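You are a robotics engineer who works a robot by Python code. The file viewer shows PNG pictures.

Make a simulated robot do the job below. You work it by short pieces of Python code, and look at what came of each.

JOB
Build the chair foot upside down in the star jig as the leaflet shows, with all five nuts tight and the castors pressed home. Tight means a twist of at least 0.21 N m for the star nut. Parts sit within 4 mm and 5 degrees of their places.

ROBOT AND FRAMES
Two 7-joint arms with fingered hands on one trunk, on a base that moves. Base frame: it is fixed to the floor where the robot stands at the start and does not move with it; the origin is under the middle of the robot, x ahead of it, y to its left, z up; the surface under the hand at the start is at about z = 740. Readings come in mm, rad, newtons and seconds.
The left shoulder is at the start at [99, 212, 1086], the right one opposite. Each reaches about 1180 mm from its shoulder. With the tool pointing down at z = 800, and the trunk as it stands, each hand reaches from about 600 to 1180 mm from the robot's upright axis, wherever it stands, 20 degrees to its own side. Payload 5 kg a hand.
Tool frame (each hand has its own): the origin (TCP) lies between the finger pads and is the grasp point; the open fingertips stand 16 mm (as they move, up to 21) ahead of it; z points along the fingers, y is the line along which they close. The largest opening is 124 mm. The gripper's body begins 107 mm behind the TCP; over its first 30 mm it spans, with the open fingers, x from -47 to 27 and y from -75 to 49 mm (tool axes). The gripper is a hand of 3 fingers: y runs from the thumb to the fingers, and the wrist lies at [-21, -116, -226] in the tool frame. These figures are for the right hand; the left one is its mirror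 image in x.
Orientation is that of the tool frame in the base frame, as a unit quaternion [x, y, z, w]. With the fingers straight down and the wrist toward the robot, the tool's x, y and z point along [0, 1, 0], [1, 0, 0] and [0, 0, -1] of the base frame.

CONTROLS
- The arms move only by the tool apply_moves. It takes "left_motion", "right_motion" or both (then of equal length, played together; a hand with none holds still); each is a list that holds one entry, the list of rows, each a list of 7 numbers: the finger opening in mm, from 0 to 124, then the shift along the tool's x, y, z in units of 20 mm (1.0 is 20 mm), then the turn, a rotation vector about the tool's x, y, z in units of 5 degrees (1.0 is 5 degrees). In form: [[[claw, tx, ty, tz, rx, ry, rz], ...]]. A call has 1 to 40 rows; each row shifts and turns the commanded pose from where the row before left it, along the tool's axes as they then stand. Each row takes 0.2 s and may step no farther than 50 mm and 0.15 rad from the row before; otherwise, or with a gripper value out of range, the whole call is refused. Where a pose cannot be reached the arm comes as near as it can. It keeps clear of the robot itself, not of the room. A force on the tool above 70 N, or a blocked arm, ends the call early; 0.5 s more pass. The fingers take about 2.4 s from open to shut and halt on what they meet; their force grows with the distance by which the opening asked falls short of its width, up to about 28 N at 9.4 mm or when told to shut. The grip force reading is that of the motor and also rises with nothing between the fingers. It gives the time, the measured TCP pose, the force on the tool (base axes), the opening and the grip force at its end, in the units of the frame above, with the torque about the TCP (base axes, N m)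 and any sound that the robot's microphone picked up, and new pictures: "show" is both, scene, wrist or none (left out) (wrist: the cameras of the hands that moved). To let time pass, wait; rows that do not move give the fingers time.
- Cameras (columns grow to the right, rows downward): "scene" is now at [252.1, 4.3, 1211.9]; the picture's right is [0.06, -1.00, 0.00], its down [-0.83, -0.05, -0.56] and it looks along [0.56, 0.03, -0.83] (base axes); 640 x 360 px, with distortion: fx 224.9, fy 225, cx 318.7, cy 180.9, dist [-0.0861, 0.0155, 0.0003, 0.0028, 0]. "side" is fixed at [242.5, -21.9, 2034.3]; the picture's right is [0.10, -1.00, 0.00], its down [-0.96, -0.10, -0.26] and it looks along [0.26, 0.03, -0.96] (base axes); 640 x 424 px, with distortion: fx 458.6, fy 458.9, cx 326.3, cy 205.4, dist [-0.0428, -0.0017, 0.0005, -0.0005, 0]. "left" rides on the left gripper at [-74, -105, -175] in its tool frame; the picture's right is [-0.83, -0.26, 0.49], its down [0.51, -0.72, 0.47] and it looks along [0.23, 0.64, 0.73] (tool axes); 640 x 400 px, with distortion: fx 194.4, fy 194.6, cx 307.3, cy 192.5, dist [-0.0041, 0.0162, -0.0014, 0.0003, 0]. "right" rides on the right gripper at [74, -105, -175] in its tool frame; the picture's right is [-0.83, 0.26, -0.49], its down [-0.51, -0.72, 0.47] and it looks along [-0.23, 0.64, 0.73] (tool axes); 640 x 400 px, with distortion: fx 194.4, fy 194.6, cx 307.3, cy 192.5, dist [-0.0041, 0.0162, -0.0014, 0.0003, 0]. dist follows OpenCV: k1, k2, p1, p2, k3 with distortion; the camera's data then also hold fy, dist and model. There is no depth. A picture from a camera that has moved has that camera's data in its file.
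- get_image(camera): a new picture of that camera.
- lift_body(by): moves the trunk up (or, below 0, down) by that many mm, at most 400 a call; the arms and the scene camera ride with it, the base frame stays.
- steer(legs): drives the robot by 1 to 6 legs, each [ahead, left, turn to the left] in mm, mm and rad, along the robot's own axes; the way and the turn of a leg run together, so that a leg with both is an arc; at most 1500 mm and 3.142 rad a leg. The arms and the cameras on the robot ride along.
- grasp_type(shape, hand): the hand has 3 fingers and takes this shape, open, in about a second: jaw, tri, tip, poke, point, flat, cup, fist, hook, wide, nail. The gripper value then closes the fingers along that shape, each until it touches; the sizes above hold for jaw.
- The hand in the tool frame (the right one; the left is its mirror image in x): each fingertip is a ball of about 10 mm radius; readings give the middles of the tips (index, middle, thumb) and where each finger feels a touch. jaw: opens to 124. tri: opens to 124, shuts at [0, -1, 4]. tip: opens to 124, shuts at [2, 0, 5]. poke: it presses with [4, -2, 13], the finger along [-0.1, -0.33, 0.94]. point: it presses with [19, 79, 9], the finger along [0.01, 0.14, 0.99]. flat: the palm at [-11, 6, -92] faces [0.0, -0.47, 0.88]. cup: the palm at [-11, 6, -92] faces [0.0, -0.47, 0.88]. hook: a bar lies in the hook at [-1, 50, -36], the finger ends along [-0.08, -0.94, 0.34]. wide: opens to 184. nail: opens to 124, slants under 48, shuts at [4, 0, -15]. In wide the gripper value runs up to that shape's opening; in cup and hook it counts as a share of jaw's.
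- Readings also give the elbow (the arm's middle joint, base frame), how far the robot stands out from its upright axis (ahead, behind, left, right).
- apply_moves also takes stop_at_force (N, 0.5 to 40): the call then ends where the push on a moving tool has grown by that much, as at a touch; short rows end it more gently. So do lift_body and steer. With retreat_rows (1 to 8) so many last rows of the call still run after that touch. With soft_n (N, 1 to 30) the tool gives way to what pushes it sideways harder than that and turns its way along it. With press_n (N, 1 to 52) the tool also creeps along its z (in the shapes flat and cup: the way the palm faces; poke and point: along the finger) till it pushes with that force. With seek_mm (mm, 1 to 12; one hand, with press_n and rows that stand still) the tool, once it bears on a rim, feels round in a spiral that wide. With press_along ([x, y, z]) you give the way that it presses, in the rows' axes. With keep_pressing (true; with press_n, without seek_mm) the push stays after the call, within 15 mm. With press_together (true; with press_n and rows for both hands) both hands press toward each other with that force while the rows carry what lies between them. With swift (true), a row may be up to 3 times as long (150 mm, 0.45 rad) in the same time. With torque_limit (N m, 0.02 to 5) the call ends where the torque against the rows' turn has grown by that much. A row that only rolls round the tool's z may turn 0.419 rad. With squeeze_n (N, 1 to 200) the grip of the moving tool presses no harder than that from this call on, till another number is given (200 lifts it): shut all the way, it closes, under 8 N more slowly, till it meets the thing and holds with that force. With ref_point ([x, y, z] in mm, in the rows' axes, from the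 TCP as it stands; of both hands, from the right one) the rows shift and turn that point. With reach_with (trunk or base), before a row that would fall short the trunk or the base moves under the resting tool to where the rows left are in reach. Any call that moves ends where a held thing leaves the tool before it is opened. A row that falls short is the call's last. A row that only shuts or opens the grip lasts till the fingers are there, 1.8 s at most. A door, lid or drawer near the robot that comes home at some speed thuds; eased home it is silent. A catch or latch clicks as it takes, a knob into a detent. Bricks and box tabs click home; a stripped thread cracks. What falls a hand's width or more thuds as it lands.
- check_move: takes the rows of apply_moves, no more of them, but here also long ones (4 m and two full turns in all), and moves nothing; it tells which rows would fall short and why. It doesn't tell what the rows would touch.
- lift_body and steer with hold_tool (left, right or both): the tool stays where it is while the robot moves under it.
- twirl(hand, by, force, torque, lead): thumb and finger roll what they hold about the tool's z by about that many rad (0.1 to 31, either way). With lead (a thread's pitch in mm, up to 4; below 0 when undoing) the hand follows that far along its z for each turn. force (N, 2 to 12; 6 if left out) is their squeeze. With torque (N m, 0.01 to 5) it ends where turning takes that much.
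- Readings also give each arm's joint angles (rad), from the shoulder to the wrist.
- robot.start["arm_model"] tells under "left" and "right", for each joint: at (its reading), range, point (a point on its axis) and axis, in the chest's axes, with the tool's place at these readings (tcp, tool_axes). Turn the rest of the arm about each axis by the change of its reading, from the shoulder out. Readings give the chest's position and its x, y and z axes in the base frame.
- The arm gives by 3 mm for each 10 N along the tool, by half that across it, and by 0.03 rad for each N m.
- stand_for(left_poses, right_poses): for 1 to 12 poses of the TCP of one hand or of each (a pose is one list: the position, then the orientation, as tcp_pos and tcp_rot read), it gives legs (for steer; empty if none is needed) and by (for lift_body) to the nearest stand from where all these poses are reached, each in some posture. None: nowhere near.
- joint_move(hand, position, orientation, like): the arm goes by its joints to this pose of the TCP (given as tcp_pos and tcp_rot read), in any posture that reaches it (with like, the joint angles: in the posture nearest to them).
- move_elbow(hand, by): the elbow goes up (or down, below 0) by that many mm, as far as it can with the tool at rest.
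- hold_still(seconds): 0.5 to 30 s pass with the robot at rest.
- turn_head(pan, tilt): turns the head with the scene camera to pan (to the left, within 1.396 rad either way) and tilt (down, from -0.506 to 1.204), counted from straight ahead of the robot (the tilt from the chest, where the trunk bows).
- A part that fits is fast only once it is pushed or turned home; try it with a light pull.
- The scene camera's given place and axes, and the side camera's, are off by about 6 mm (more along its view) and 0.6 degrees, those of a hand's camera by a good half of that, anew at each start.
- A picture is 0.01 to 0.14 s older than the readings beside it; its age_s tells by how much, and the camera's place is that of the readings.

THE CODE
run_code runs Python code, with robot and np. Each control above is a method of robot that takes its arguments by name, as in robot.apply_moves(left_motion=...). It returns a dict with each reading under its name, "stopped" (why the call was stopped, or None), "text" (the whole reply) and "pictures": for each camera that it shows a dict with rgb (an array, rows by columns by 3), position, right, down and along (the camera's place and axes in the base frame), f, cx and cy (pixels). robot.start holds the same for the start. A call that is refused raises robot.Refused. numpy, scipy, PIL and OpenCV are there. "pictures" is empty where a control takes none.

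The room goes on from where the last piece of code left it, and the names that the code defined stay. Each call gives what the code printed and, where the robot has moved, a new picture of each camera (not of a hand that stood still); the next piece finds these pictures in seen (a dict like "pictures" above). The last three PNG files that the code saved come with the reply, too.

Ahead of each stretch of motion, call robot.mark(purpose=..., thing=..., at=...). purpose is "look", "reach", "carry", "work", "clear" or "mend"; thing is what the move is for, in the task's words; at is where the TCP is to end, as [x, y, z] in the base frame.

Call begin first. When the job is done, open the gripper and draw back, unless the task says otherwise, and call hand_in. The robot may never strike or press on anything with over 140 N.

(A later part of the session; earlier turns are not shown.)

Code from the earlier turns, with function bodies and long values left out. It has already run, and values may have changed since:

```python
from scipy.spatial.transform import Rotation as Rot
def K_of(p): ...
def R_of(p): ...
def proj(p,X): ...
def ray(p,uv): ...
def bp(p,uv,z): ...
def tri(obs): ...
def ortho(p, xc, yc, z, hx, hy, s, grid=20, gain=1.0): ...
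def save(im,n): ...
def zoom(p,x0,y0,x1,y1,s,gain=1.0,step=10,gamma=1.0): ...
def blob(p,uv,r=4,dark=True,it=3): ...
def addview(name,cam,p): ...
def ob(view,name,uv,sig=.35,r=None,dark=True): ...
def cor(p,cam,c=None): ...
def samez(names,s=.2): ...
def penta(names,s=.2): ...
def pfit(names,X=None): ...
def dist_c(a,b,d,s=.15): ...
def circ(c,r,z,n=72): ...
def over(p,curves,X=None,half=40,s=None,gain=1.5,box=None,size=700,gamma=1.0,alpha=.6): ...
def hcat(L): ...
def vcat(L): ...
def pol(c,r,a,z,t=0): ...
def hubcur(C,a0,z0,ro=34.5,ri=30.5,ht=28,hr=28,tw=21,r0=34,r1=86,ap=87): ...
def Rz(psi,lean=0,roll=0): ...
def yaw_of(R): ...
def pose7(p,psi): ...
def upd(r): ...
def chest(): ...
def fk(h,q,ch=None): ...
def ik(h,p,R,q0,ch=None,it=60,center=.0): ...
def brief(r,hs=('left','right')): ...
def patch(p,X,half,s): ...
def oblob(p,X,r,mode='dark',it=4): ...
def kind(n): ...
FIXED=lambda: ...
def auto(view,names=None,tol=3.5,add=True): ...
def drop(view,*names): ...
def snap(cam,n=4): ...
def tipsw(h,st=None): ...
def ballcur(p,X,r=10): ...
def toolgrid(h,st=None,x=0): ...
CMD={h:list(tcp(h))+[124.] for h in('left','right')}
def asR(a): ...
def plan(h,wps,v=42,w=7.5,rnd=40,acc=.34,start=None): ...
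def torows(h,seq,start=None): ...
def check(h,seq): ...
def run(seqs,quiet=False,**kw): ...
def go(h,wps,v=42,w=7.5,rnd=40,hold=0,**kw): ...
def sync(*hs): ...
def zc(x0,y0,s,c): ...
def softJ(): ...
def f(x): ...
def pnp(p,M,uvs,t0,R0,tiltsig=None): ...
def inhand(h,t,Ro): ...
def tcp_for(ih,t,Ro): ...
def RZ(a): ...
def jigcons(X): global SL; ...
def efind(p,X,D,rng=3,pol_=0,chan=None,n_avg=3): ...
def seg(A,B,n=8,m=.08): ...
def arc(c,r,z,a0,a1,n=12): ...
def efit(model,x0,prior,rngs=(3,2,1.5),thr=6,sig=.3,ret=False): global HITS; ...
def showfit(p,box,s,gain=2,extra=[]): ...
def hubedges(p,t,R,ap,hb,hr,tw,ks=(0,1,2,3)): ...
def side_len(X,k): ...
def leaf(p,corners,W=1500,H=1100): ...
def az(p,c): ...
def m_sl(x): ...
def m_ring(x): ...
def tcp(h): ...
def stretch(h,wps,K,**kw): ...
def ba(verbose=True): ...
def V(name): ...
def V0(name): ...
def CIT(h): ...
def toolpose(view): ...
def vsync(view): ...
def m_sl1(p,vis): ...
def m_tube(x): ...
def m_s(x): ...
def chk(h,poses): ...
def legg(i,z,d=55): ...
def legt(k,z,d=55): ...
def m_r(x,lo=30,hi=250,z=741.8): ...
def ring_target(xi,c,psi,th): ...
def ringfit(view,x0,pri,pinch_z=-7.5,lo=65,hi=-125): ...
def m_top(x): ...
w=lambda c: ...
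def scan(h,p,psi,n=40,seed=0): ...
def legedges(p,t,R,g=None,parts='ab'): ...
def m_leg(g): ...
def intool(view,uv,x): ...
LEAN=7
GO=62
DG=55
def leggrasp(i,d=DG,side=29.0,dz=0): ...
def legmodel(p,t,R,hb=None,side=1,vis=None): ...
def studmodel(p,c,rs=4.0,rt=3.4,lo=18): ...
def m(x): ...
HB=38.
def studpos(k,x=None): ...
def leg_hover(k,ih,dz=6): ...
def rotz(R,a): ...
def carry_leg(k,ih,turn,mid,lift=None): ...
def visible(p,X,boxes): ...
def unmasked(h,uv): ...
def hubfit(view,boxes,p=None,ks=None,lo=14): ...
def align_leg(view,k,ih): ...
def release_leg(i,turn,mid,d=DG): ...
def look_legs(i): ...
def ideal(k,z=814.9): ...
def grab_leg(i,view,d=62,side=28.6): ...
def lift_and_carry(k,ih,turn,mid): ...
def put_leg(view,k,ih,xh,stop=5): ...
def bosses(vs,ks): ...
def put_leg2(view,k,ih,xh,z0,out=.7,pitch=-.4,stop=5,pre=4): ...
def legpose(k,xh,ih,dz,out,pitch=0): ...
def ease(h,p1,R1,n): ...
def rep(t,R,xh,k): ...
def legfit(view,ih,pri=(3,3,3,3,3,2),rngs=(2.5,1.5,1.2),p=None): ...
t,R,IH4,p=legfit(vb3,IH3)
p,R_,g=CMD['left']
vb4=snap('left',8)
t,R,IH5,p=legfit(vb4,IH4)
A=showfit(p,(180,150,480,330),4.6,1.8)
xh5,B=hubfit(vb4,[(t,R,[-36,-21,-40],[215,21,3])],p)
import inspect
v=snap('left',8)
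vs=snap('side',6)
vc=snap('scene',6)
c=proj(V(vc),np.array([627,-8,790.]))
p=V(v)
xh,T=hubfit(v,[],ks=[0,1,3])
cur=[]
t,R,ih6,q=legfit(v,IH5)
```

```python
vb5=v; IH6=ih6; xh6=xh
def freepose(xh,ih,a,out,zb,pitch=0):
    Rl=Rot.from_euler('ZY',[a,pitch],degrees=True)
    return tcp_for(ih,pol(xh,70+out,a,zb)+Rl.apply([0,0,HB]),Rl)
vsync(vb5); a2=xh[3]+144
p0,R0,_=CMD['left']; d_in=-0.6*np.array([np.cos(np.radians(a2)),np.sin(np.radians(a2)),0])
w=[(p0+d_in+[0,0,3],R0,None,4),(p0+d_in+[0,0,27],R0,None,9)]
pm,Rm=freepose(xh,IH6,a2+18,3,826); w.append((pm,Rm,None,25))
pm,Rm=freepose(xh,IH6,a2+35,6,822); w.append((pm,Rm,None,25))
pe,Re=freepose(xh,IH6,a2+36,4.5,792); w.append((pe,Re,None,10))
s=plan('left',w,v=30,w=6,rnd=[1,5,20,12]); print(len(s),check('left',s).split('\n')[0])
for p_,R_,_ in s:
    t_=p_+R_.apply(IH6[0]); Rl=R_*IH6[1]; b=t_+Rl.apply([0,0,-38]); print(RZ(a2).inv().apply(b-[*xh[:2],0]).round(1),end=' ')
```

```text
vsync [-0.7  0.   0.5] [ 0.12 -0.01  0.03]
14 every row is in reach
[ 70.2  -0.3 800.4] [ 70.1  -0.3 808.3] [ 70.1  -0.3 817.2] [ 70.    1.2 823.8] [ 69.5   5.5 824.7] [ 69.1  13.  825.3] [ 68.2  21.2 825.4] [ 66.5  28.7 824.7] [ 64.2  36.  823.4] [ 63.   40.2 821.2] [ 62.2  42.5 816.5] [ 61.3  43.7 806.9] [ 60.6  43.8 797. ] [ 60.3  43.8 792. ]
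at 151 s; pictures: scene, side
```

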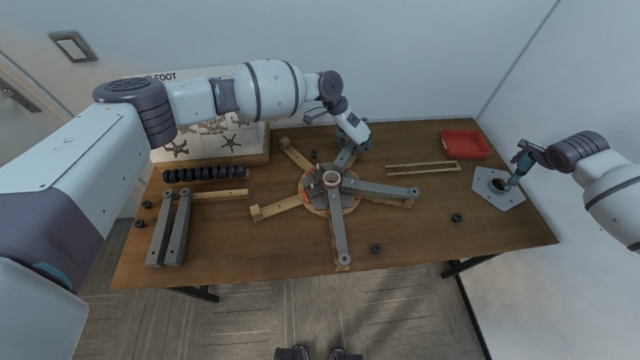

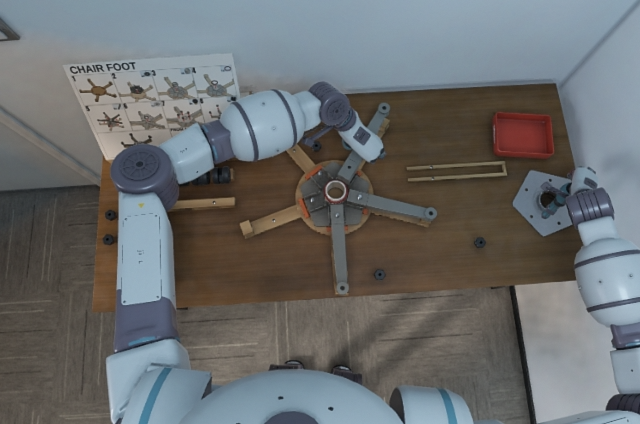

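```python
robot.mark(purpose='mend',thing='red ring',at=pe.tolist())
r=run({'left':s})
v=snap('left',6); p=V(v)
t,R,IH7,q=legfit(v,IH6); A=showfit(q,(170,120,480,370),4.2,1.6)
xh7,B=hubfit(v,[(t,R,[-36,-21,-40],[215,21,3])],q); rep(t,R,xh7,2.5); print(R.as_euler('ZYX',degrees=True)); vb6=v
save(vcat([A,B]),'a.png')
```

```text
t 154.2 stopped None
left [763.   -0.8 825.1] yaw -82.83 tilt [11.07  3.87] F [0.1, 0.5, -2.8] T [0.0, 0.08, -0.03] gap 18.4 gf 27.7
   q [1.794, 0.559, -1.806, 1.529, 1.59, -0.621, -0.606] elb [477.4, 435.6, 1203.1] tips [[-3.0, 12.0, 4.3], [16.7, 10.8, 6.2], [1.8, -37.1, 4.0]]
   err [ 1.55 -1.53  0.05] [-0.21 -0.21 -0.42]
    ['left_touch: [[-5.0, 4.2, 5.4], [15.6, 5.3, 5.8], [1.9, -29.7, 3.1]]', "left joints allow a turn about the tool's z of: [2.618, -3.316]"]
efit n 115 med 0.13 out 1 x [ 0.   -0.04 -0.09 -0.02 -0.03  0.01] sd [0.09 0.18 0.38 0.18 0.11 0.07]
leg hole [703.78   4.81 825.06] yaw,pitch,roll [ 7.5  -3.9  -0.03]
efit n 71 med 0.17 out 1 x [ 628.14   -8.1   814.92 -170.93] sd [0.05 0.05 0.14 0.05]
studs [0, 1, 2, 3, 4]
inner edge (r,t,z) [ 45.41   1.67 784.84] hole bottom [ 79.32   0.74 787.15]
[ 7.4994056  -3.90412966 -0.02946776]
at 154 s; pictures: scene, left, side, a.png
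```

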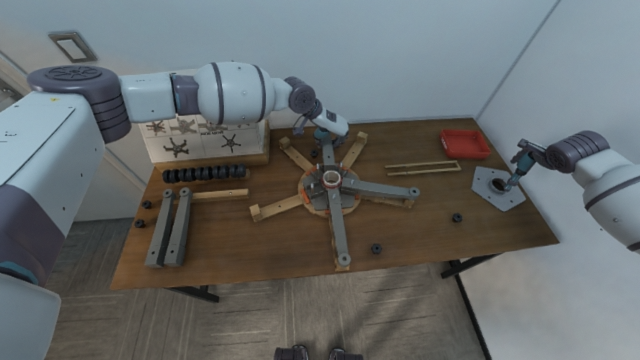

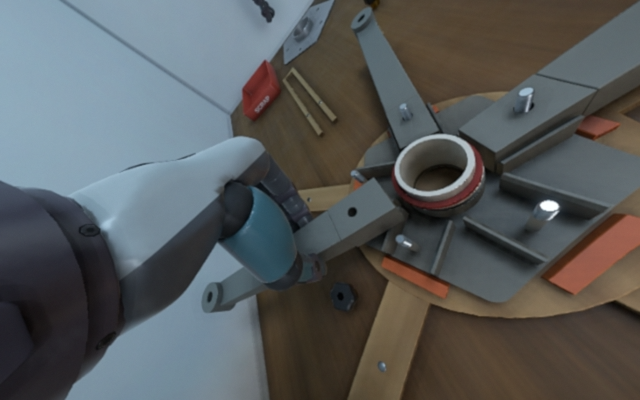

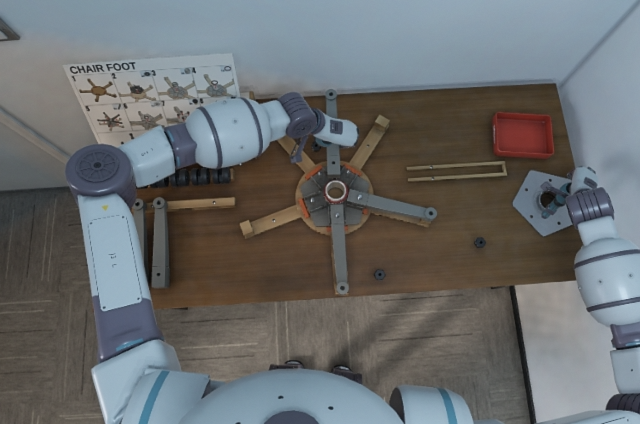

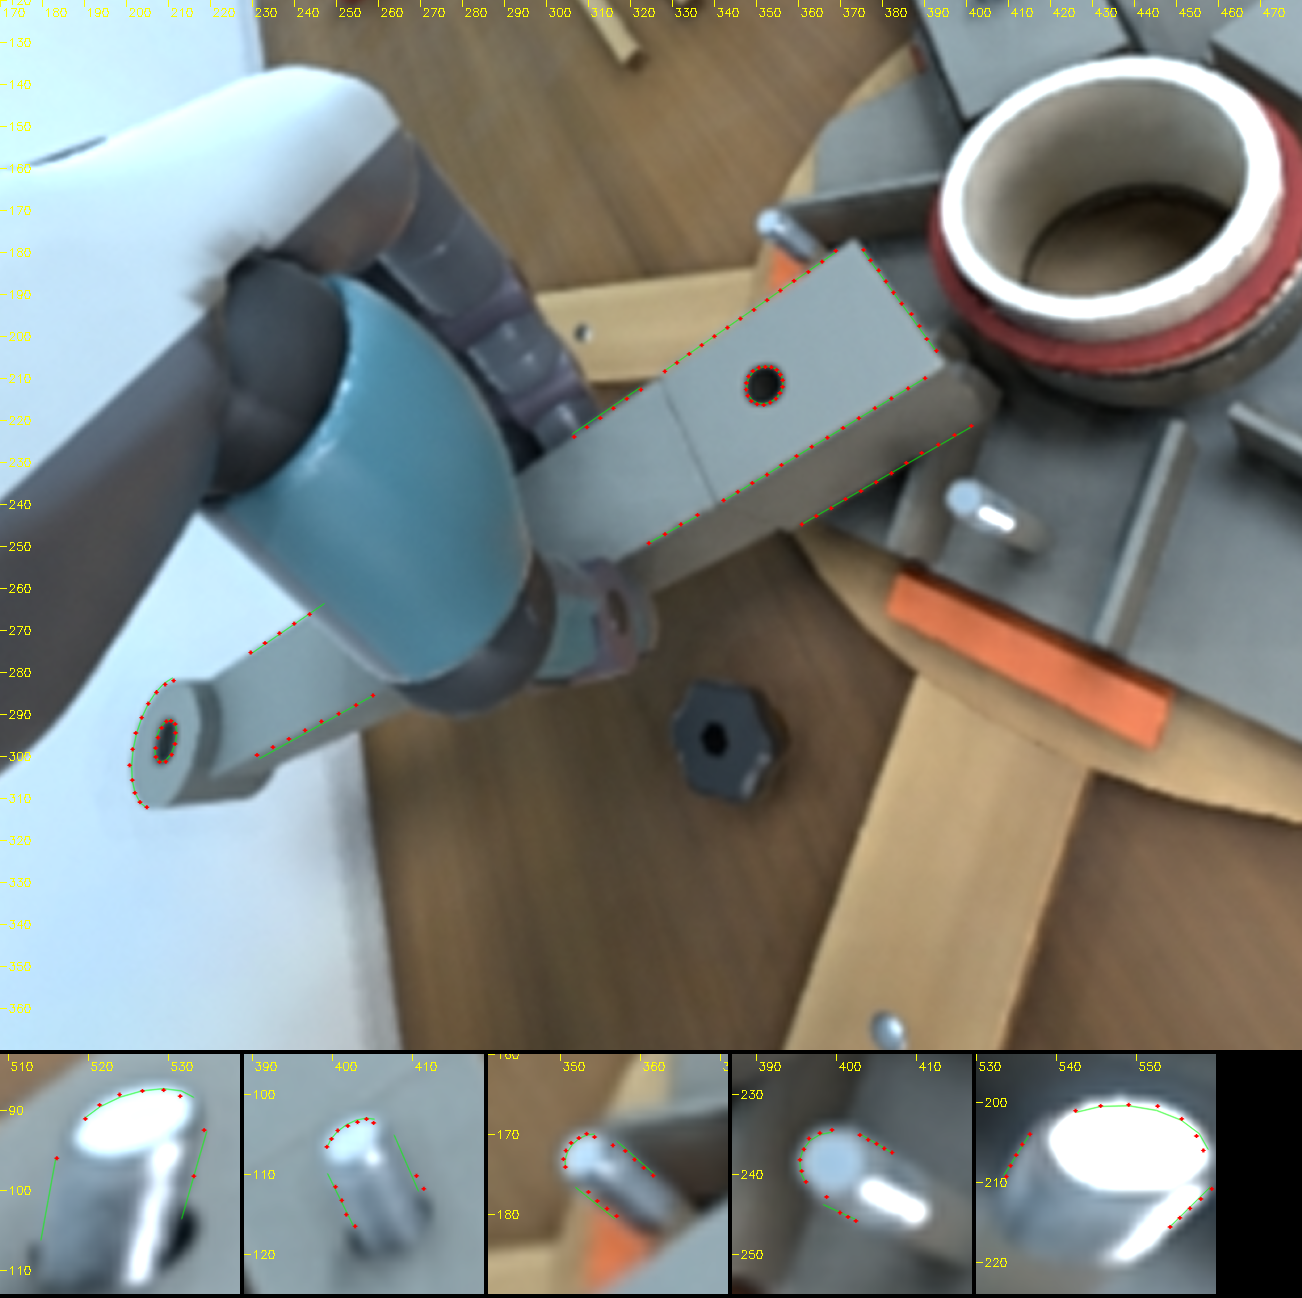

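```python
def ringoff(view,xh,p=None,box=(375,120,505,235),pri=(2,2,.01,.01,2,2,.3,.3)):
    p=p or V(view); a=az(p,np.array(xh[:3])); dz=xh[2]-815.26
    def m(x):
        c=xh[:2]+x[:2]; s=xh[:2]+x[4:6]
        return [(p,*arc(c,35.3+x[2],797+dz+x[3],a-100,a-40,10),dict(chan=[1,-.5,-.5])),(p,*arc(c,35.3+x[2],797+dz+x[3],a+40,a+100,10),dict(chan=[1,-.5,-.5])),
                (p,*arc(c,35.3+x[2],791.5+dz+x[3],a-30,a+30,10),dict(chan=[1,-.5,-.5])),
                (p,*arc(s,25+x[6],810+dz+x[7],0,345,24),{}),(p,*arc(s,29+x[6],810+dz+x[7],a+80,a+280,14),{})]
    x=efit(m,np.zeros(8),pri,(2.5,1.5,1.2)); return x,showfit(p,box,9,1.8)
x,im=ringoff(vb6,xh7,q,pri=(2,2,.5,.7,2,2,.3,.7)); save(im,'a.png')
```

```text
efit n 68 med 0.17 out 1 x [ 1.75 -0.71 -0.69 -0.14  0.57 -0.18 -0.22  0.09] sd [0.09 0.37 0.15 0.71 0.09 0.37 0.11 0.67]
at 154 s; pictures: a.png
```

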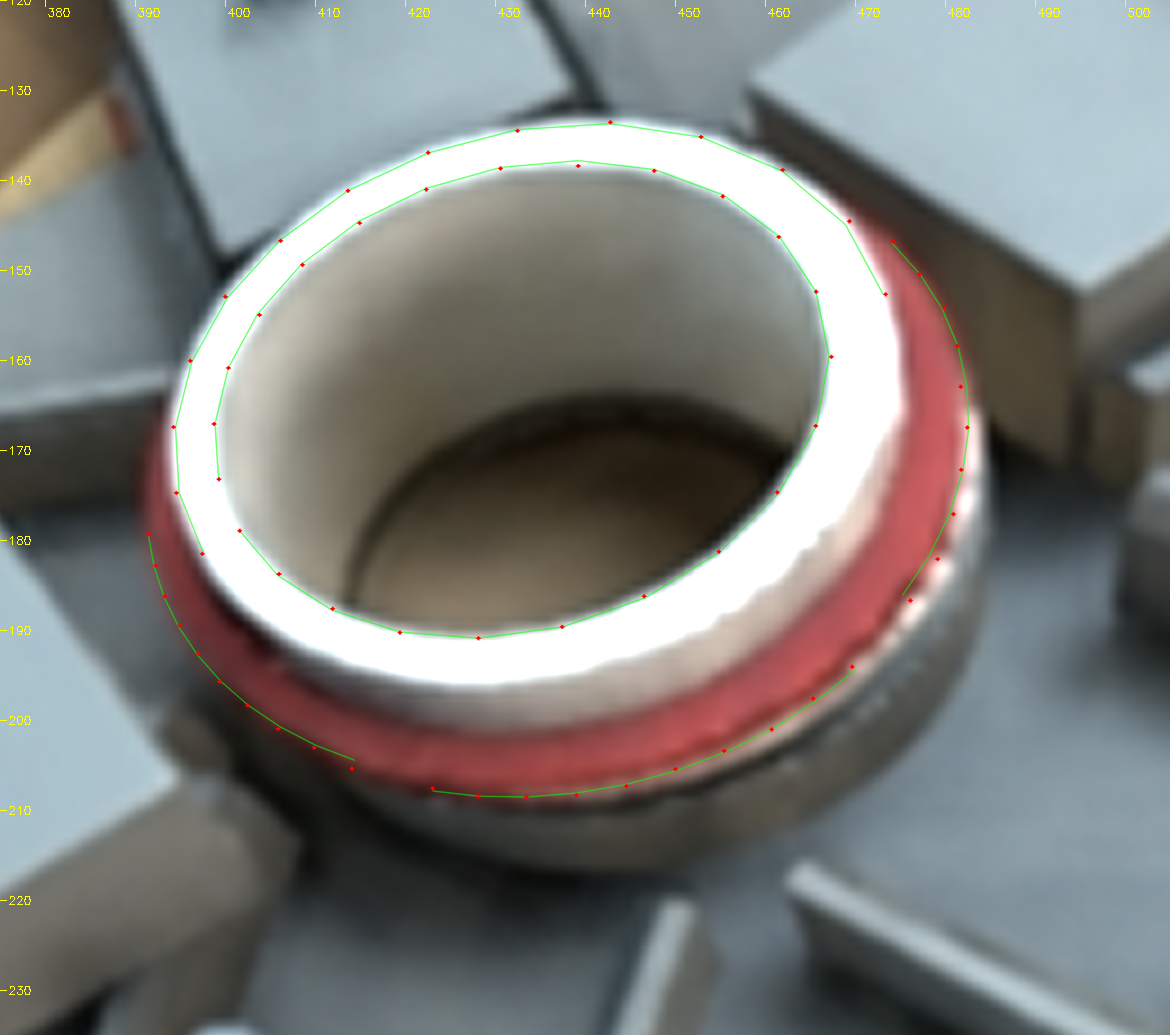

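```python
vsync(vb6); a=xh7[3]+180-2; dz=xh7[2]-815.26
p1,R1=freepose(xh7,IH7,a,3.0,791+dz)
s=ease('left',p1,R1,3)
for out in [1.8,1.0,0.3,-0.3,-0.9,-1.4,-1.8]:
    s.append((*freepose(xh7,IH7,a,out,791+dz),0))
robot.mark(purpose='mend',thing='red ring',at=s[-1][0].tolist())
r=run({'left':s},stop_at_force=3)
v=snap('left',6); vb7=v
t,R,IH8,q=legfit(v,IH7); A=showfit(q,(170,120,480,370),3.2,1.6)
xh8,B=hubfit(v,[(t,R,[-36,-21,-40],[215,21,3])],q); rep(t,R,xh8,2.5); print(R.as_euler('ZYX',degrees=True))
x,im=ringoff(v,xh8,q,box=(365,125,495,240),pri=(2,2,.5,.7,2,2,.3,.7)); save(im,'a.png')
```

```text
vsync [ 0.4  0.5 -0.5] [ 0.04  0.06 -0.01]
t 156.6 stopped None
left [752.8  -5.6 824.7] yaw -82.92 tilt [7.33 3.65] F [-0.2, -0.4, -1.3] T [-0.03, 0.05, 0.0] gap 18.4 gf 27.6
   q [1.789, 0.546, -1.796, 1.508, 1.672, -0.663, -0.641] elb [480.9, 428.3, 1198.4] tips [[-3.0, 12.0, 4.3], [16.7, 10.8, 6.2], [1.8, -37.1, 4.0]]
   err [-2.39 -0.31  0.51] [ 0.2  -0.15  0.52]
    ['left_touch: [[-5.5, 4.7, 4.6], [14.6, 5.1, 5.7], [2.7, -30.2, 3.1]]', "left joints allow a turn about the tool's z of: [2.618, -0.175]"]
efit n 115 med 0.14 out 1 x [ 0.   -0.03 -0.08 -0.01 -0.02  0.02] sd [0.1  0.19 0.39 0.17 0.11 0.07]
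leg hole [693.62  -0.56 831.09] yaw,pitch,roll [ 7.47 -0.42  0.04]
efit n 47 med 0.20 out 2 x [ 627.07   -8.91  816.47 -170.73] sd [0.09 0.07 0.17 0.08]
studs [0, 1, 3, 4]
inner edge (r,t,z) [ 33.32  -1.39 792.85] hole bottom [ 67.31  -2.46 793.1 ]
[ 7.46646544 -0.42019167  0.04469801]
efit n 68 med 0.18 out 0 x [-1.22 -1.29 -0.55 -0.09 -0.52 -0.45 -0.25  0.14] sd [0.11 0.36 0.17 0.7  0.1  0.35 0.11 0.69]
at 157 s; pictures: scene, left, side, a.png
```

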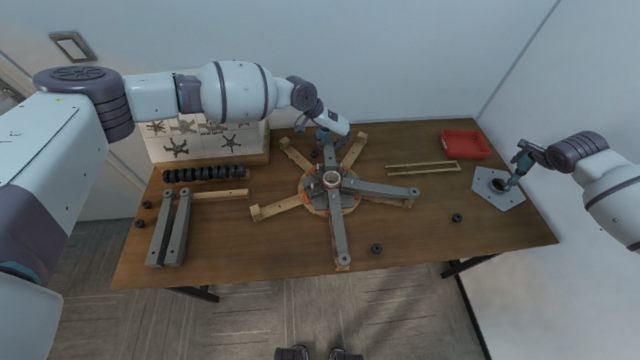

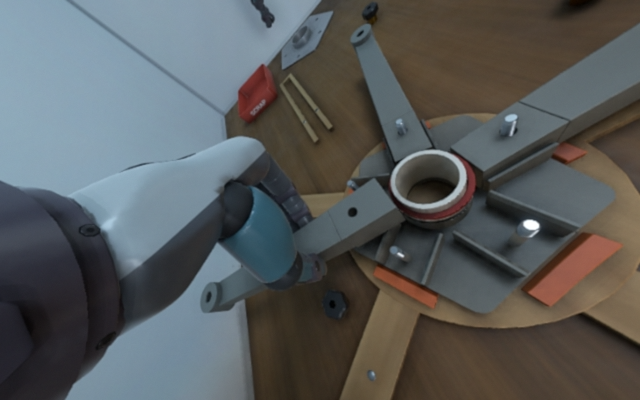

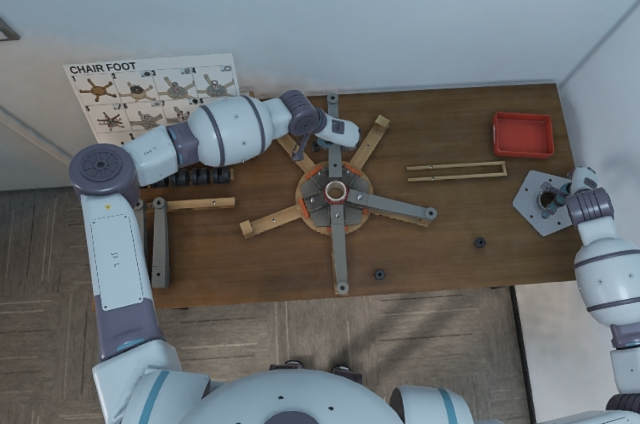

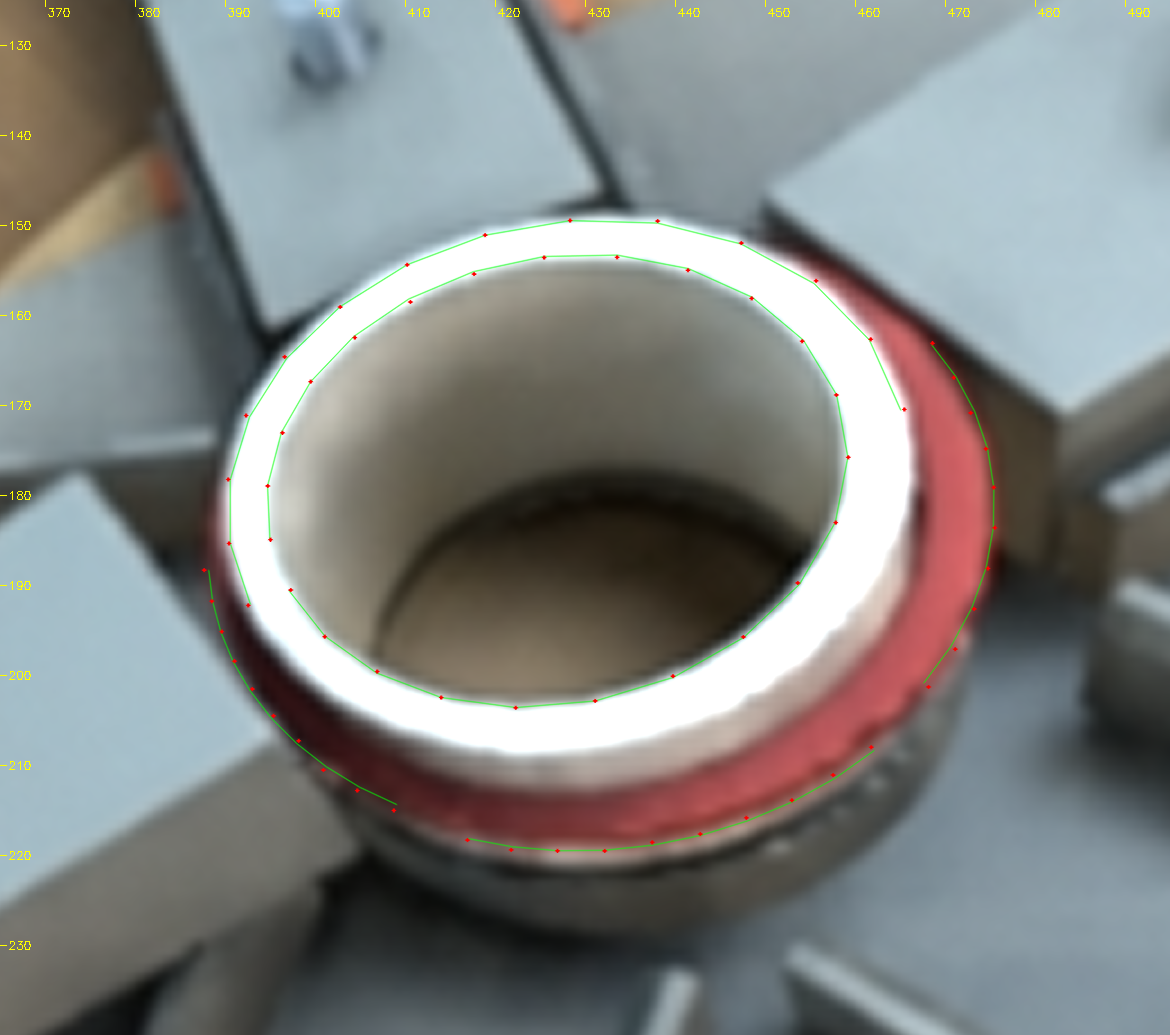

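```python
vsync(vb7); xh=xh8; a=xh[3]+180-2; a2=xh[3]+144; dz=xh[2]-815.26
w=[(*freepose(xh,IH8,a,3,794+dz),None,6),(*freepose(xh,IH8,a-1,3,826+dz),None,14),(*freepose(xh,IH8,a2+17,2.5,826+dz),None,25)]
pe,Re=legpose(2,xh,IH8,5.5,0.4,0); w.append((pe+[0,0,4],Re,None,20)); w.append((pe,Re,None,4))
s=plan('left',w,v=30,w=6,rnd=[2,10,20,3]); print(len(s),check('left',s).split('\n')[0])
for p_,R_,_ in s:
    t_=p_+R_.apply(IH8[0]); Rl=R_*IH8[1]; b=t_+Rl.apply([0,0,-38]); print(RZ(a2).inv().apply(b-[*xh[:2],0]).round(1),end=' ')
robot.mark(purpose='carry',thing='leg',at=pe.tolist())
r=run({'left':s}); v=snap('left',6); vb8=v
IH9,xh9=align_leg(v,2,IH8)
```

```text
vsync [ 0.6 -0.4  1.6] [-0.18  0.11 -0.05]
12 every row is in reach
[ 59.   39.8 794.5] [ 60.7  40.6 802. ] [ 61.   40.1 815.6] [ 62.   37.3 825.6] [ 63.3  33.8 827.2] [ 66.   27.1 827.2] [ 68.  20. 827.] [ 69.1  12.8 826.7] [ 69.6   6.1 826.3] [ 70.1   1.7 826.1] [ 70.4   0.3 825. ] [ 70.4  -0.  822. ] t 159.5 stopped None
left [737.7 -76.4 854. ] yaw -116.73 tilt [ 7.47 -0.73] F [-0.5, -0.3, -2.5] T [-0.02, 0.03, -0.02] gap 18.4 gf 28.2
   q [1.74, 0.377, -1.641, 1.319, 1.946, -1.033, -1.318] elb [506.5, 354.1, 1179.0] tips [[-3.0, 12.0, 4.3], [16.7, 10.8, 6.2], [1.8, -37.1, 4.0]]
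   err [ 1.11  1.88 -0.72] [ 0.27  0.07 -0.03]
    ['left_touch: [[-4.8, 5.3, 4.3], [15.6, 4.7, 6.2], [2.4, -29.5, 2.5]]', "left joints allow a turn about the tool's z of: [2.094, -0.698]"]
efit n 113 med 0.14 out 2 x [ 0.02 -0.03 -0.08  0.01 -0.02  0.02] sd [0.1  0.19 0.38 0.2  0.11 0.07]
leg hole [692.01 -40.13 856.73] yaw,pitch,roll [-26.2    0.19   0.52]
efit n 58 med 0.21 out 1 x [ 630.18   -9.2   814.1  -170.91] sd [0.14 0.06 0.27 0.05]
studs [0, 1, 3, 4]
hole bottom [692.06 -39.77 818.73] stud [692.6  -40.87 814.1 ] d [ 0.55 -1.11 -4.63]
at 160 s; pictures: scene, left, side, a.png
```

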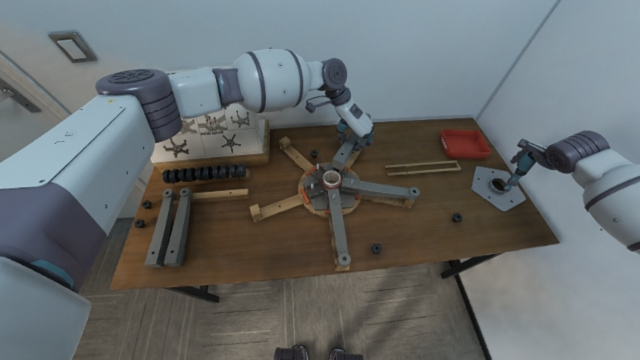

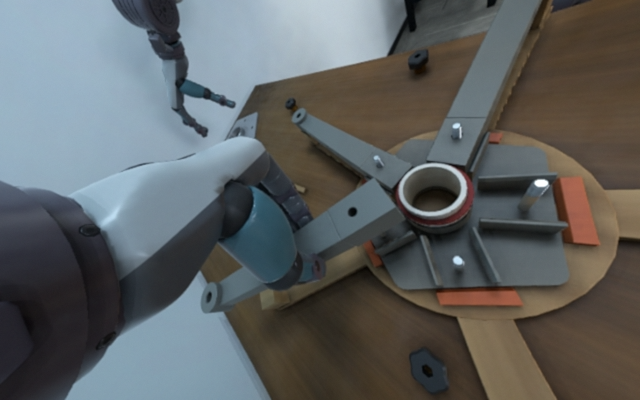

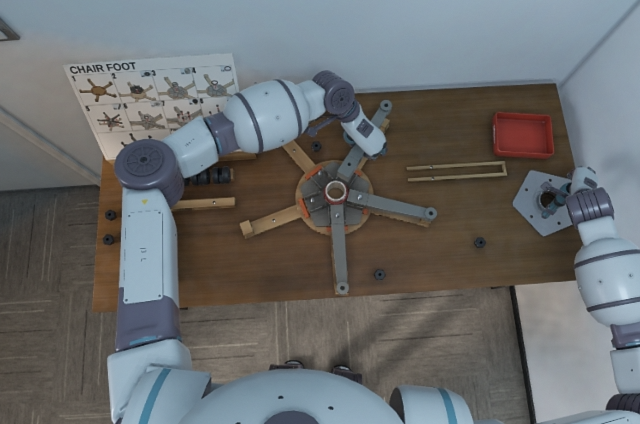

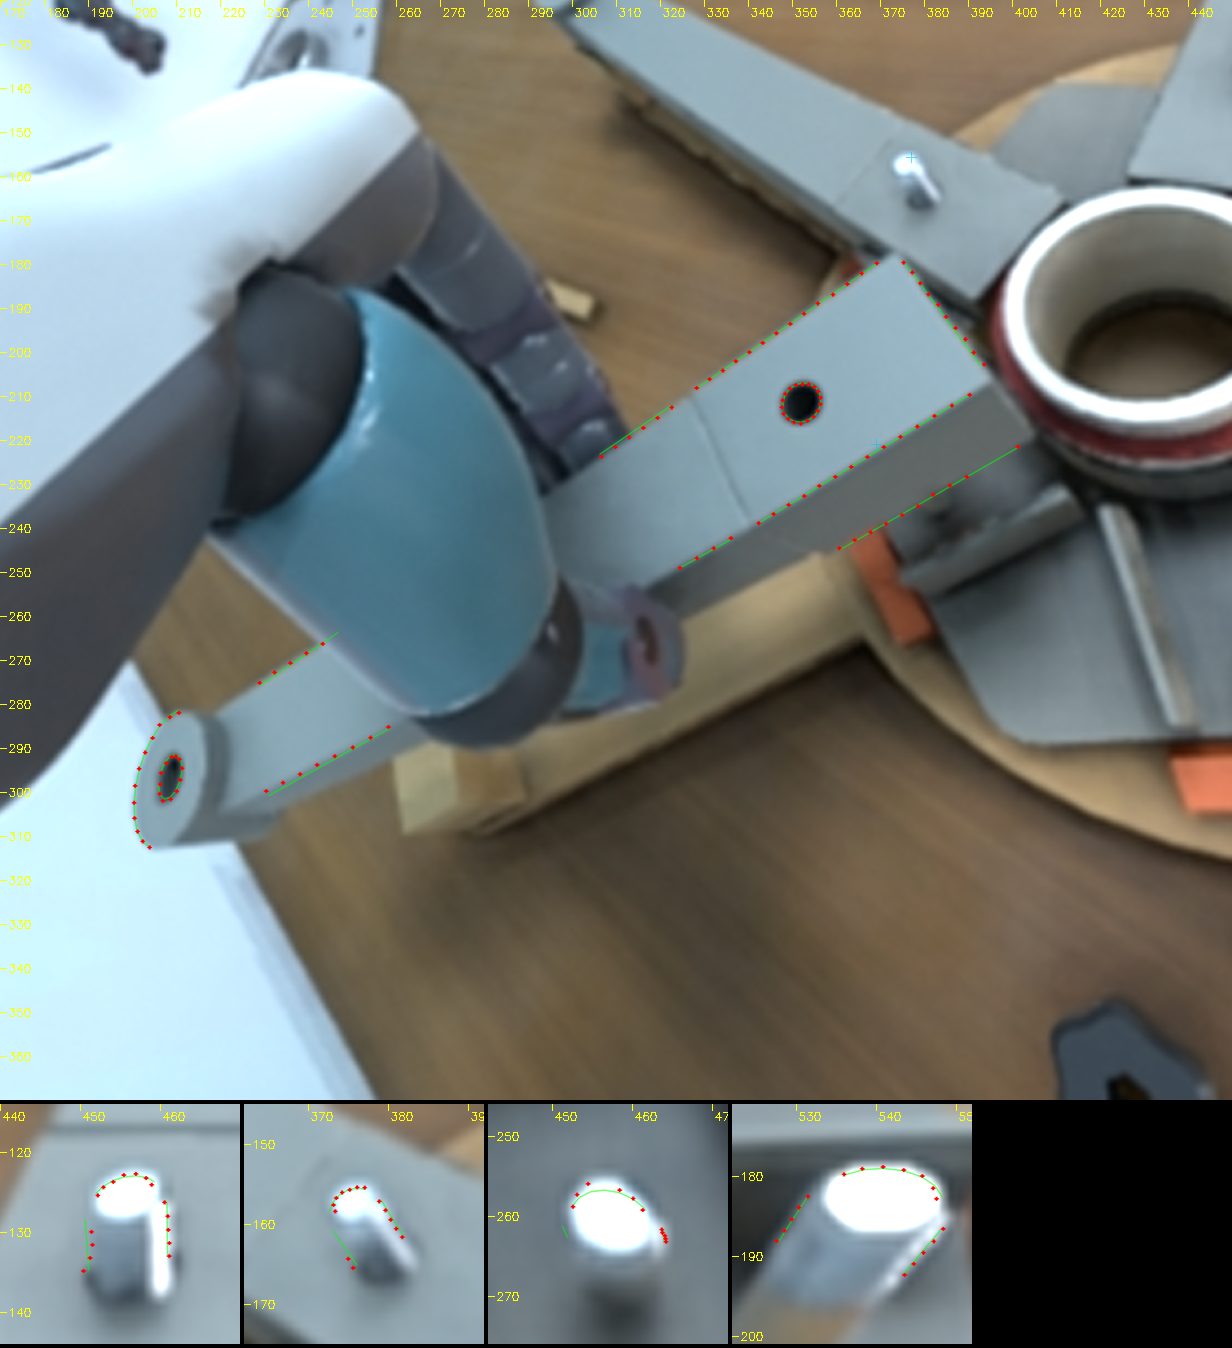

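```python
robot.mark(purpose='carry',thing='leg',at=legpose(2,xh9,IH9,-57,0.3)[0].tolist())
z=put_leg2(vb8,2,IH9,xh9,3.0,out=.3,pitch=0,stop=4,pre=3)
```

```text
vsync [ 0.9 -0.9 -2.2] [-0.03 -0.   -0.15]
t 165.2 stopped stopped in row 26 (left hand): the force on the tool changed by as much as was asked; the commanded pose now lies on the row's line, as far along as the tool got
left [737.5 -78.2 793. ] yaw -116.61 tilt [ 7.58 -1.22] F [-0.9, -0.8, -1.7] T [0.0, 0.01, -0.01] gap 18.4 gf 28.5
   q [1.669, 0.347, -1.658, 1.244, 1.943, -0.99, -1.395] elb [501.9, 341.5, 1147.1] tips [[-4.1, 11.1, 5.7], [16.7, 10.8, 6.2], [1.8, -37.1, 4.0]]
   err [-1.97  0.08  6.49] [ 0.08 -0.17  0.29]
    ['left_touch: [[-4.8, 4.8, 5.2], [14.1, 5.3, 5.4], [2.0, -29.9, 3.5]]', "left joints allow a turn about the tool's z of: [1.92, -0.698]", "stopped in row 26 (left hand): the force on the tool changed by as much as was asked; the commanded pose now lies on the row's line, as far along as the tool got"]
root top z by reading 797.5
at 165 s; pictures: scene, left, side, a.png
```

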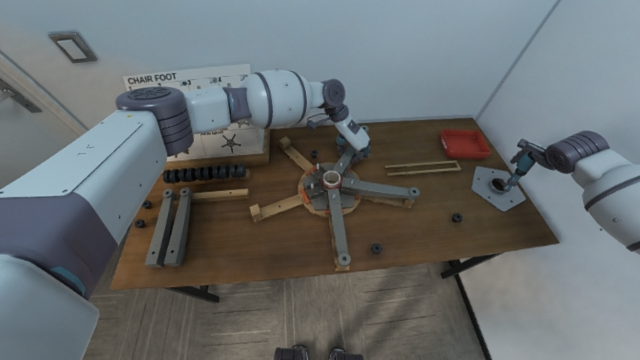

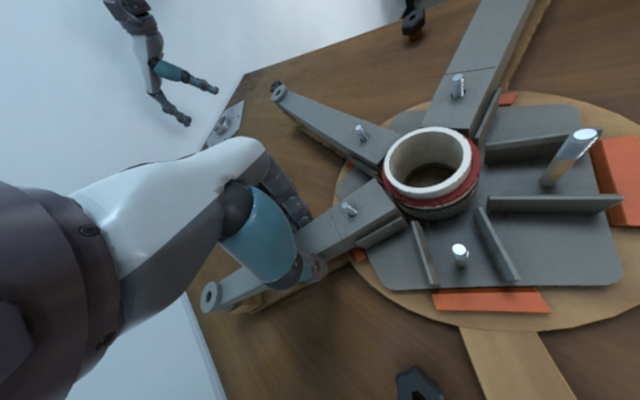

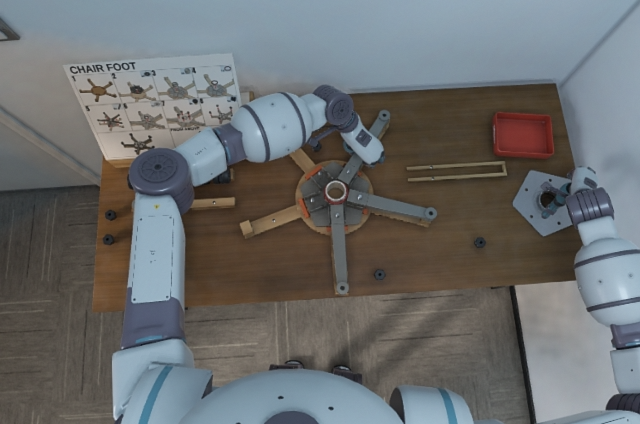

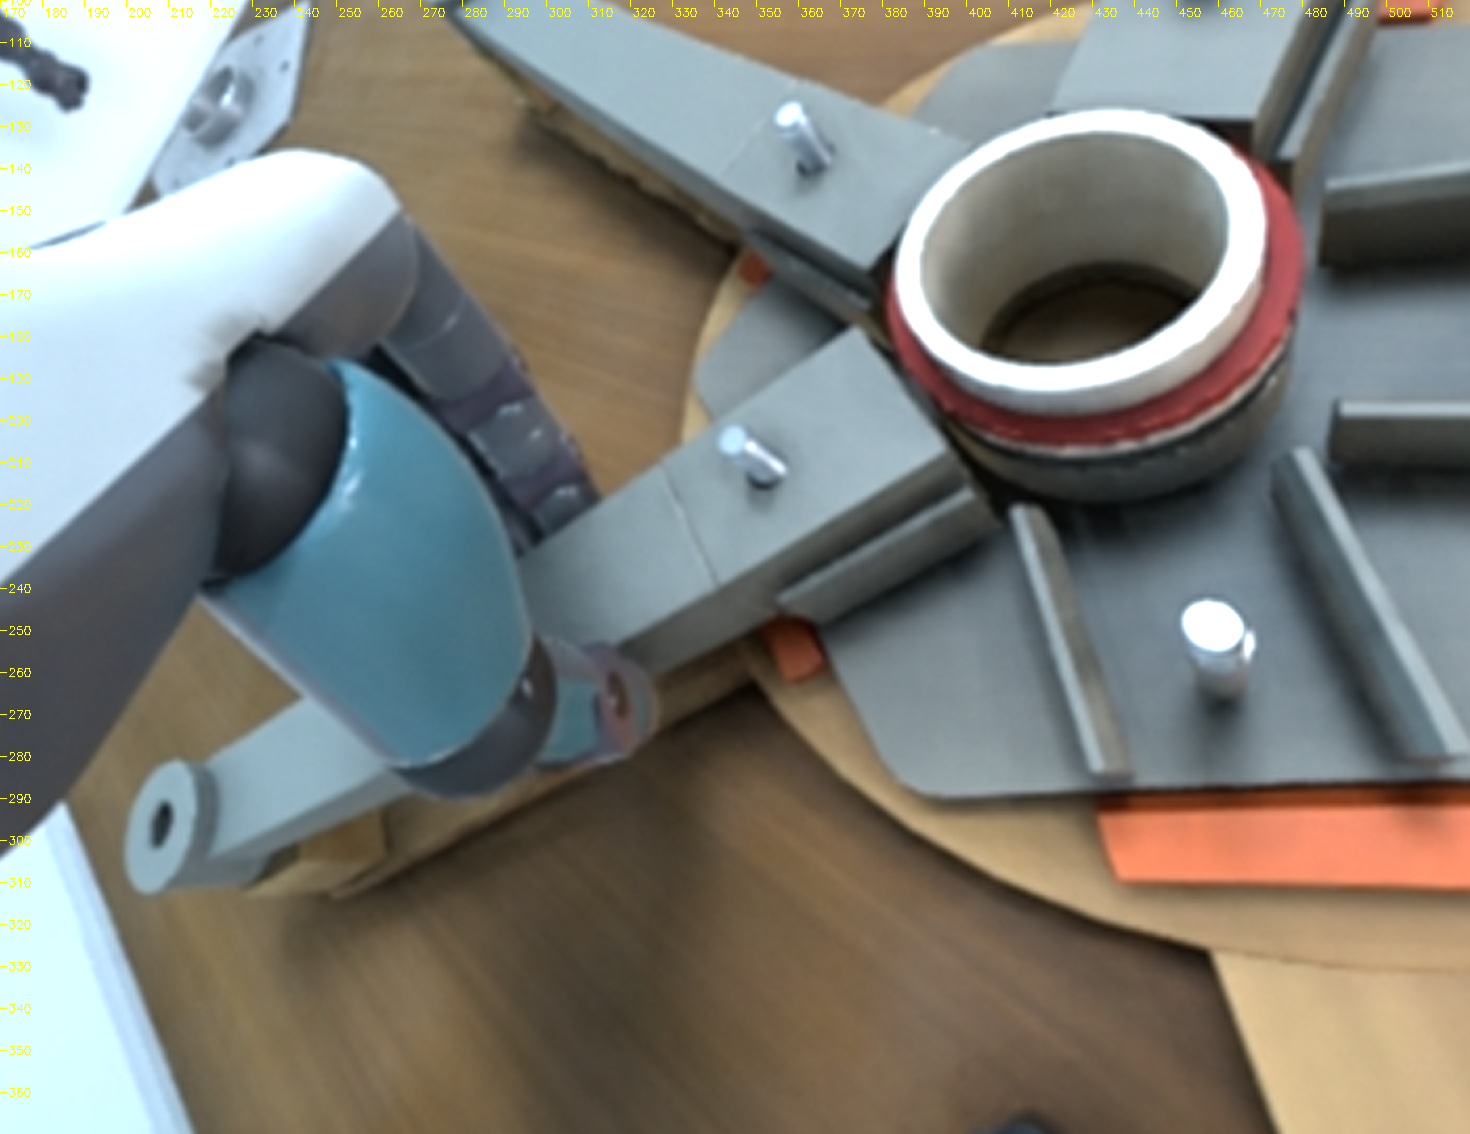

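```python
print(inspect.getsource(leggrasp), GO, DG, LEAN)
s=release_leg(3,36,[(.5,(565,190))],d=62)
if s is None:
    vl,vs=look_legs(3); print(bosses(vs,[0,1,2]))
```

```text
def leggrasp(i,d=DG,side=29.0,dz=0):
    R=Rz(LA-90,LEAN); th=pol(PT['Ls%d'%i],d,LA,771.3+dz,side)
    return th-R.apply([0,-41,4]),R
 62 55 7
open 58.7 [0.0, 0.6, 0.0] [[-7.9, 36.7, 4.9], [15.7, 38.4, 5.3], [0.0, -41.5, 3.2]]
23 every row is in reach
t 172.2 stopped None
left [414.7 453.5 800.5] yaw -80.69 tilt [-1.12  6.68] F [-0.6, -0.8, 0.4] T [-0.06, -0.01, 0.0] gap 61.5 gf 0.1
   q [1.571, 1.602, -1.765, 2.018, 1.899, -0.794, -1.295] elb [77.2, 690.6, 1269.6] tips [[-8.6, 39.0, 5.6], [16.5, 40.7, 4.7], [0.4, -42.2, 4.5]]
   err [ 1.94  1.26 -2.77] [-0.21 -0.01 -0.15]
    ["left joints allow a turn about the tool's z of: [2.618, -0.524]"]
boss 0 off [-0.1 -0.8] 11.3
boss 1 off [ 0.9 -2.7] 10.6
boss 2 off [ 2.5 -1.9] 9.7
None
at 172 s; pictures: scene, left, side, a.png
```

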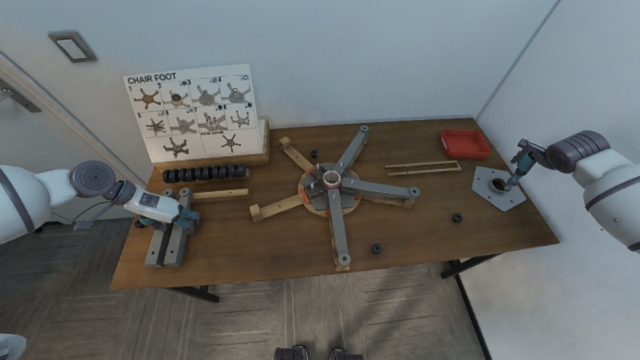

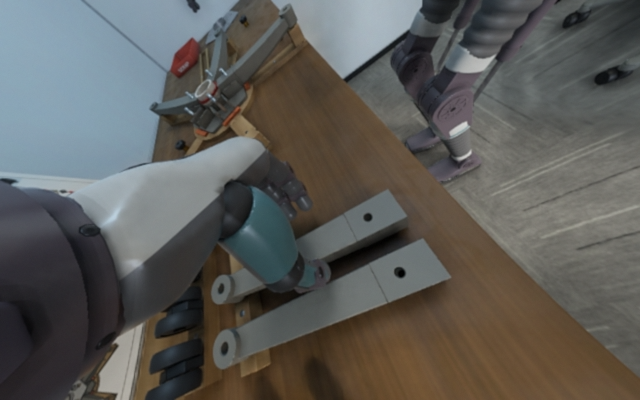

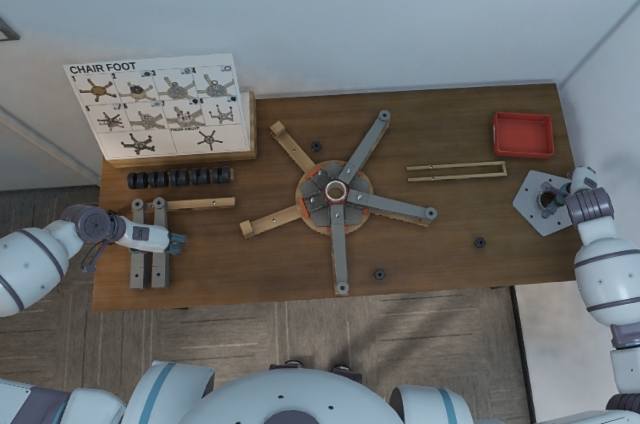

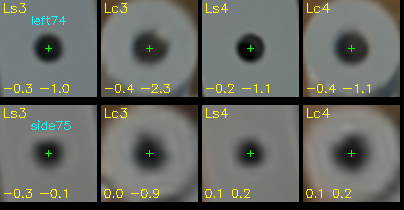

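```python
ih=grab_leg(3,vl,d=62,side=28.3)
```

```text
[349.3 453.1 778. ] 9.09
vsync [1.  0.4 0.1] [-0.07  0.1  -0.02]
t 174.0 stopped None
left [412.1 449.5 769.3] yaw -80.70 tilt [-1.22  6.56] F [-0.1, 0.3, 0.2] T [0.07, -0.02, 0.0] gap 61.5 gf 0.0
   q [1.527, 1.566, -1.785, 1.991, 1.89, -0.733, -1.309] elb [89.7, 690.3, 1259.8] tips [[-8.6, 39.0, 5.6], [16.5, 40.7, 4.7], [0.4, -42.2, 4.5]]
   err [-0.53 -0.22 -0.42] [-0.34  0.09  0.23]
    ["left joints allow a turn about the tool's z of: [2.793, -0.524]"]
t 176.8 stopped None
left [411.8 449.7 769.8] yaw -80.70 tilt [-1.22  6.56] F [-0.2, 0.4, 0.4] T [-0.03, 0.01, -0.08] gap 23.2 gf 27.9
   q [1.527, 1.567, -1.785, 1.993, 1.89, -0.733, -1.311] elb [91.3, 688.6, 1264.5] tips [[-8.2, 13.9, 4.7], [14.7, 14.3, 4.3], [0.0, -35.4, 4.0]]
   err [-0.83 -0.02  0.08] [-0.34  0.09  0.23]
    ['left_touch: [[-8.0, 7.0, 5.6], [14.9, 7.5, 6.2], [-0.3, -27.5, 3.3]]', "left joints allow a turn about the tool's z of: [2.793, -0.524]"]
efit n 115 med 0.10 out 0 x [-0.  0.  0.  0.  0. -0.] sd [0.08 0.15 0.38 0.17 0.12 0.06]
leg hole [349.61 449.94 777.68] yaw,pitch,roll [ 9.81 -0.27  0.91]
vsync [ 0.7 -0.4  1. ] [-0.03  0.06 -0.07]
at 177 s; pictures: scene, left, side, b.png
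```

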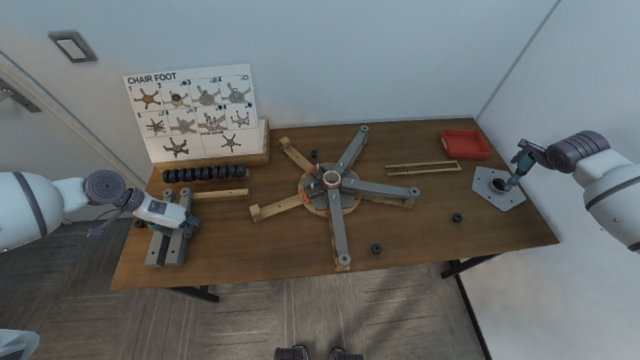

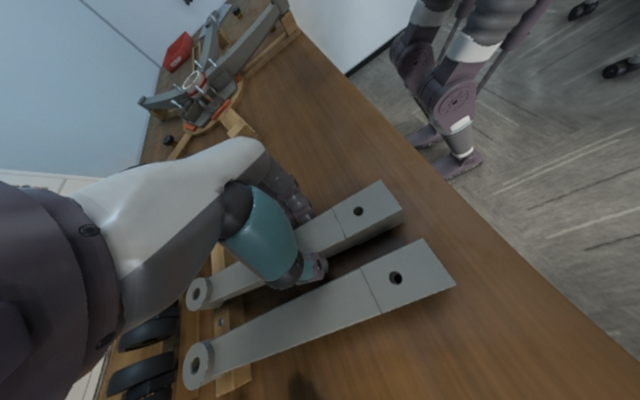

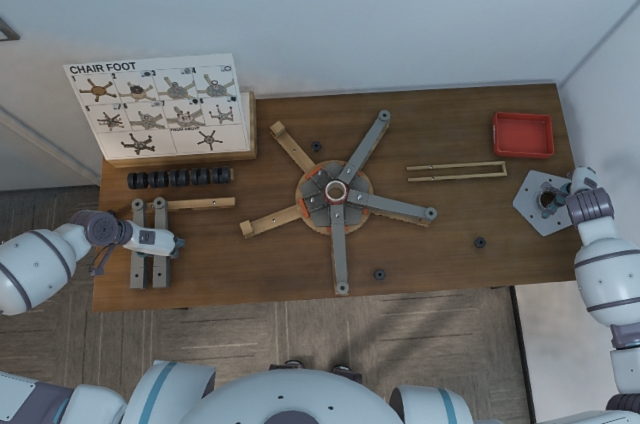

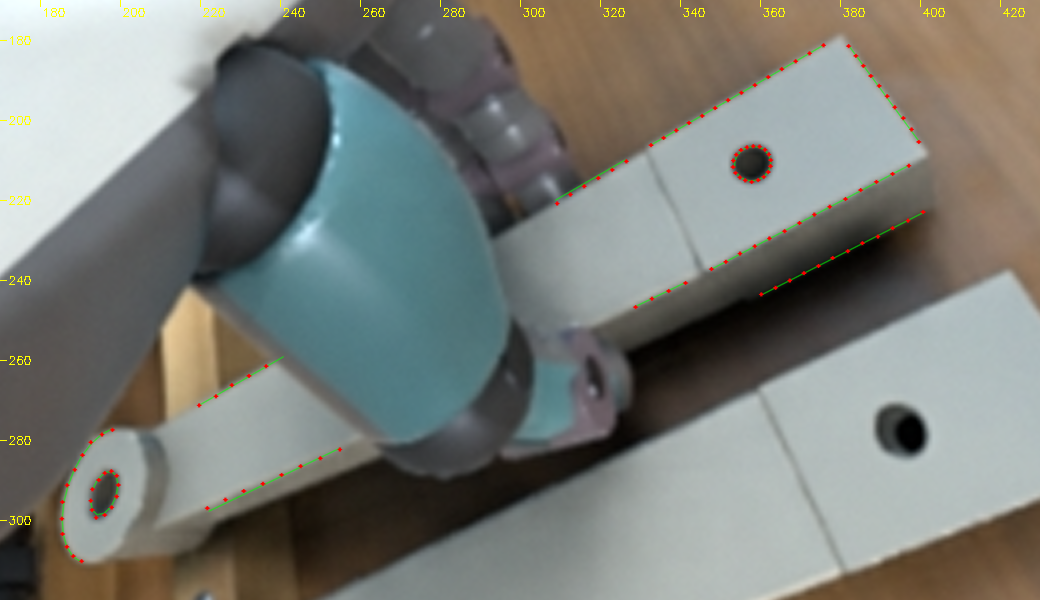

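```python
res=lift_and_carry(3,ih,36,[(.5,(530,195))])
if res: vv,ih,xh=res
```

```text
22 every row is in reach
t 181.7 stopped None
left [725.7  76.1 849.3] yaw -46.13 tilt [-3.43  4.54] F [-0.7, -0.2, -2.2] T [-0.06, 0.01, -0.02] gap 19.6 gf 27.8
   q [1.714, 0.737, -1.653, 1.738, 1.164, -0.829, 0.309] elb [427.9, 504.1, 1186.4] tips [[-8.2, 13.9, 4.7], [14.8, 14.1, 5.8], [0.0, -35.0, 5.0]]
   err [-2.38 -0.87 -3.32] [ 0.31 -0.04 -0.25]
    ['left_touch: [[-6.9, 7.5, 6.4], [15.2, 6.9, 6.6], [0.3, -27.7, 2.9]]', "left joints allow a turn about the tool's z of: [3.142, -2.618]"]
efit n 109 med 0.12 out 1 x [ 0.01 -0.01 -0.01  0.01 -0.   -0.01] sd [0.08 0.17 0.38 0.17 0.12 0.07]
leg hole [674.28  40.56 856.34] yaw,pitch,roll [44.43  0.21  1.6 ]
efit n 42 med 0.31 out 1 x [ 628.61   -8.49  813.96 -170.75] sd [0.11 0.22 0.37 0.1 ]
studs [0, 1, 2, 4]
hole bottom [673.44  41.22 818.35] stud [677.89  41.21 813.96] d [ 4.45 -0.01 -4.39]
at 182 s; pictures: scene, left, side, a.png
```

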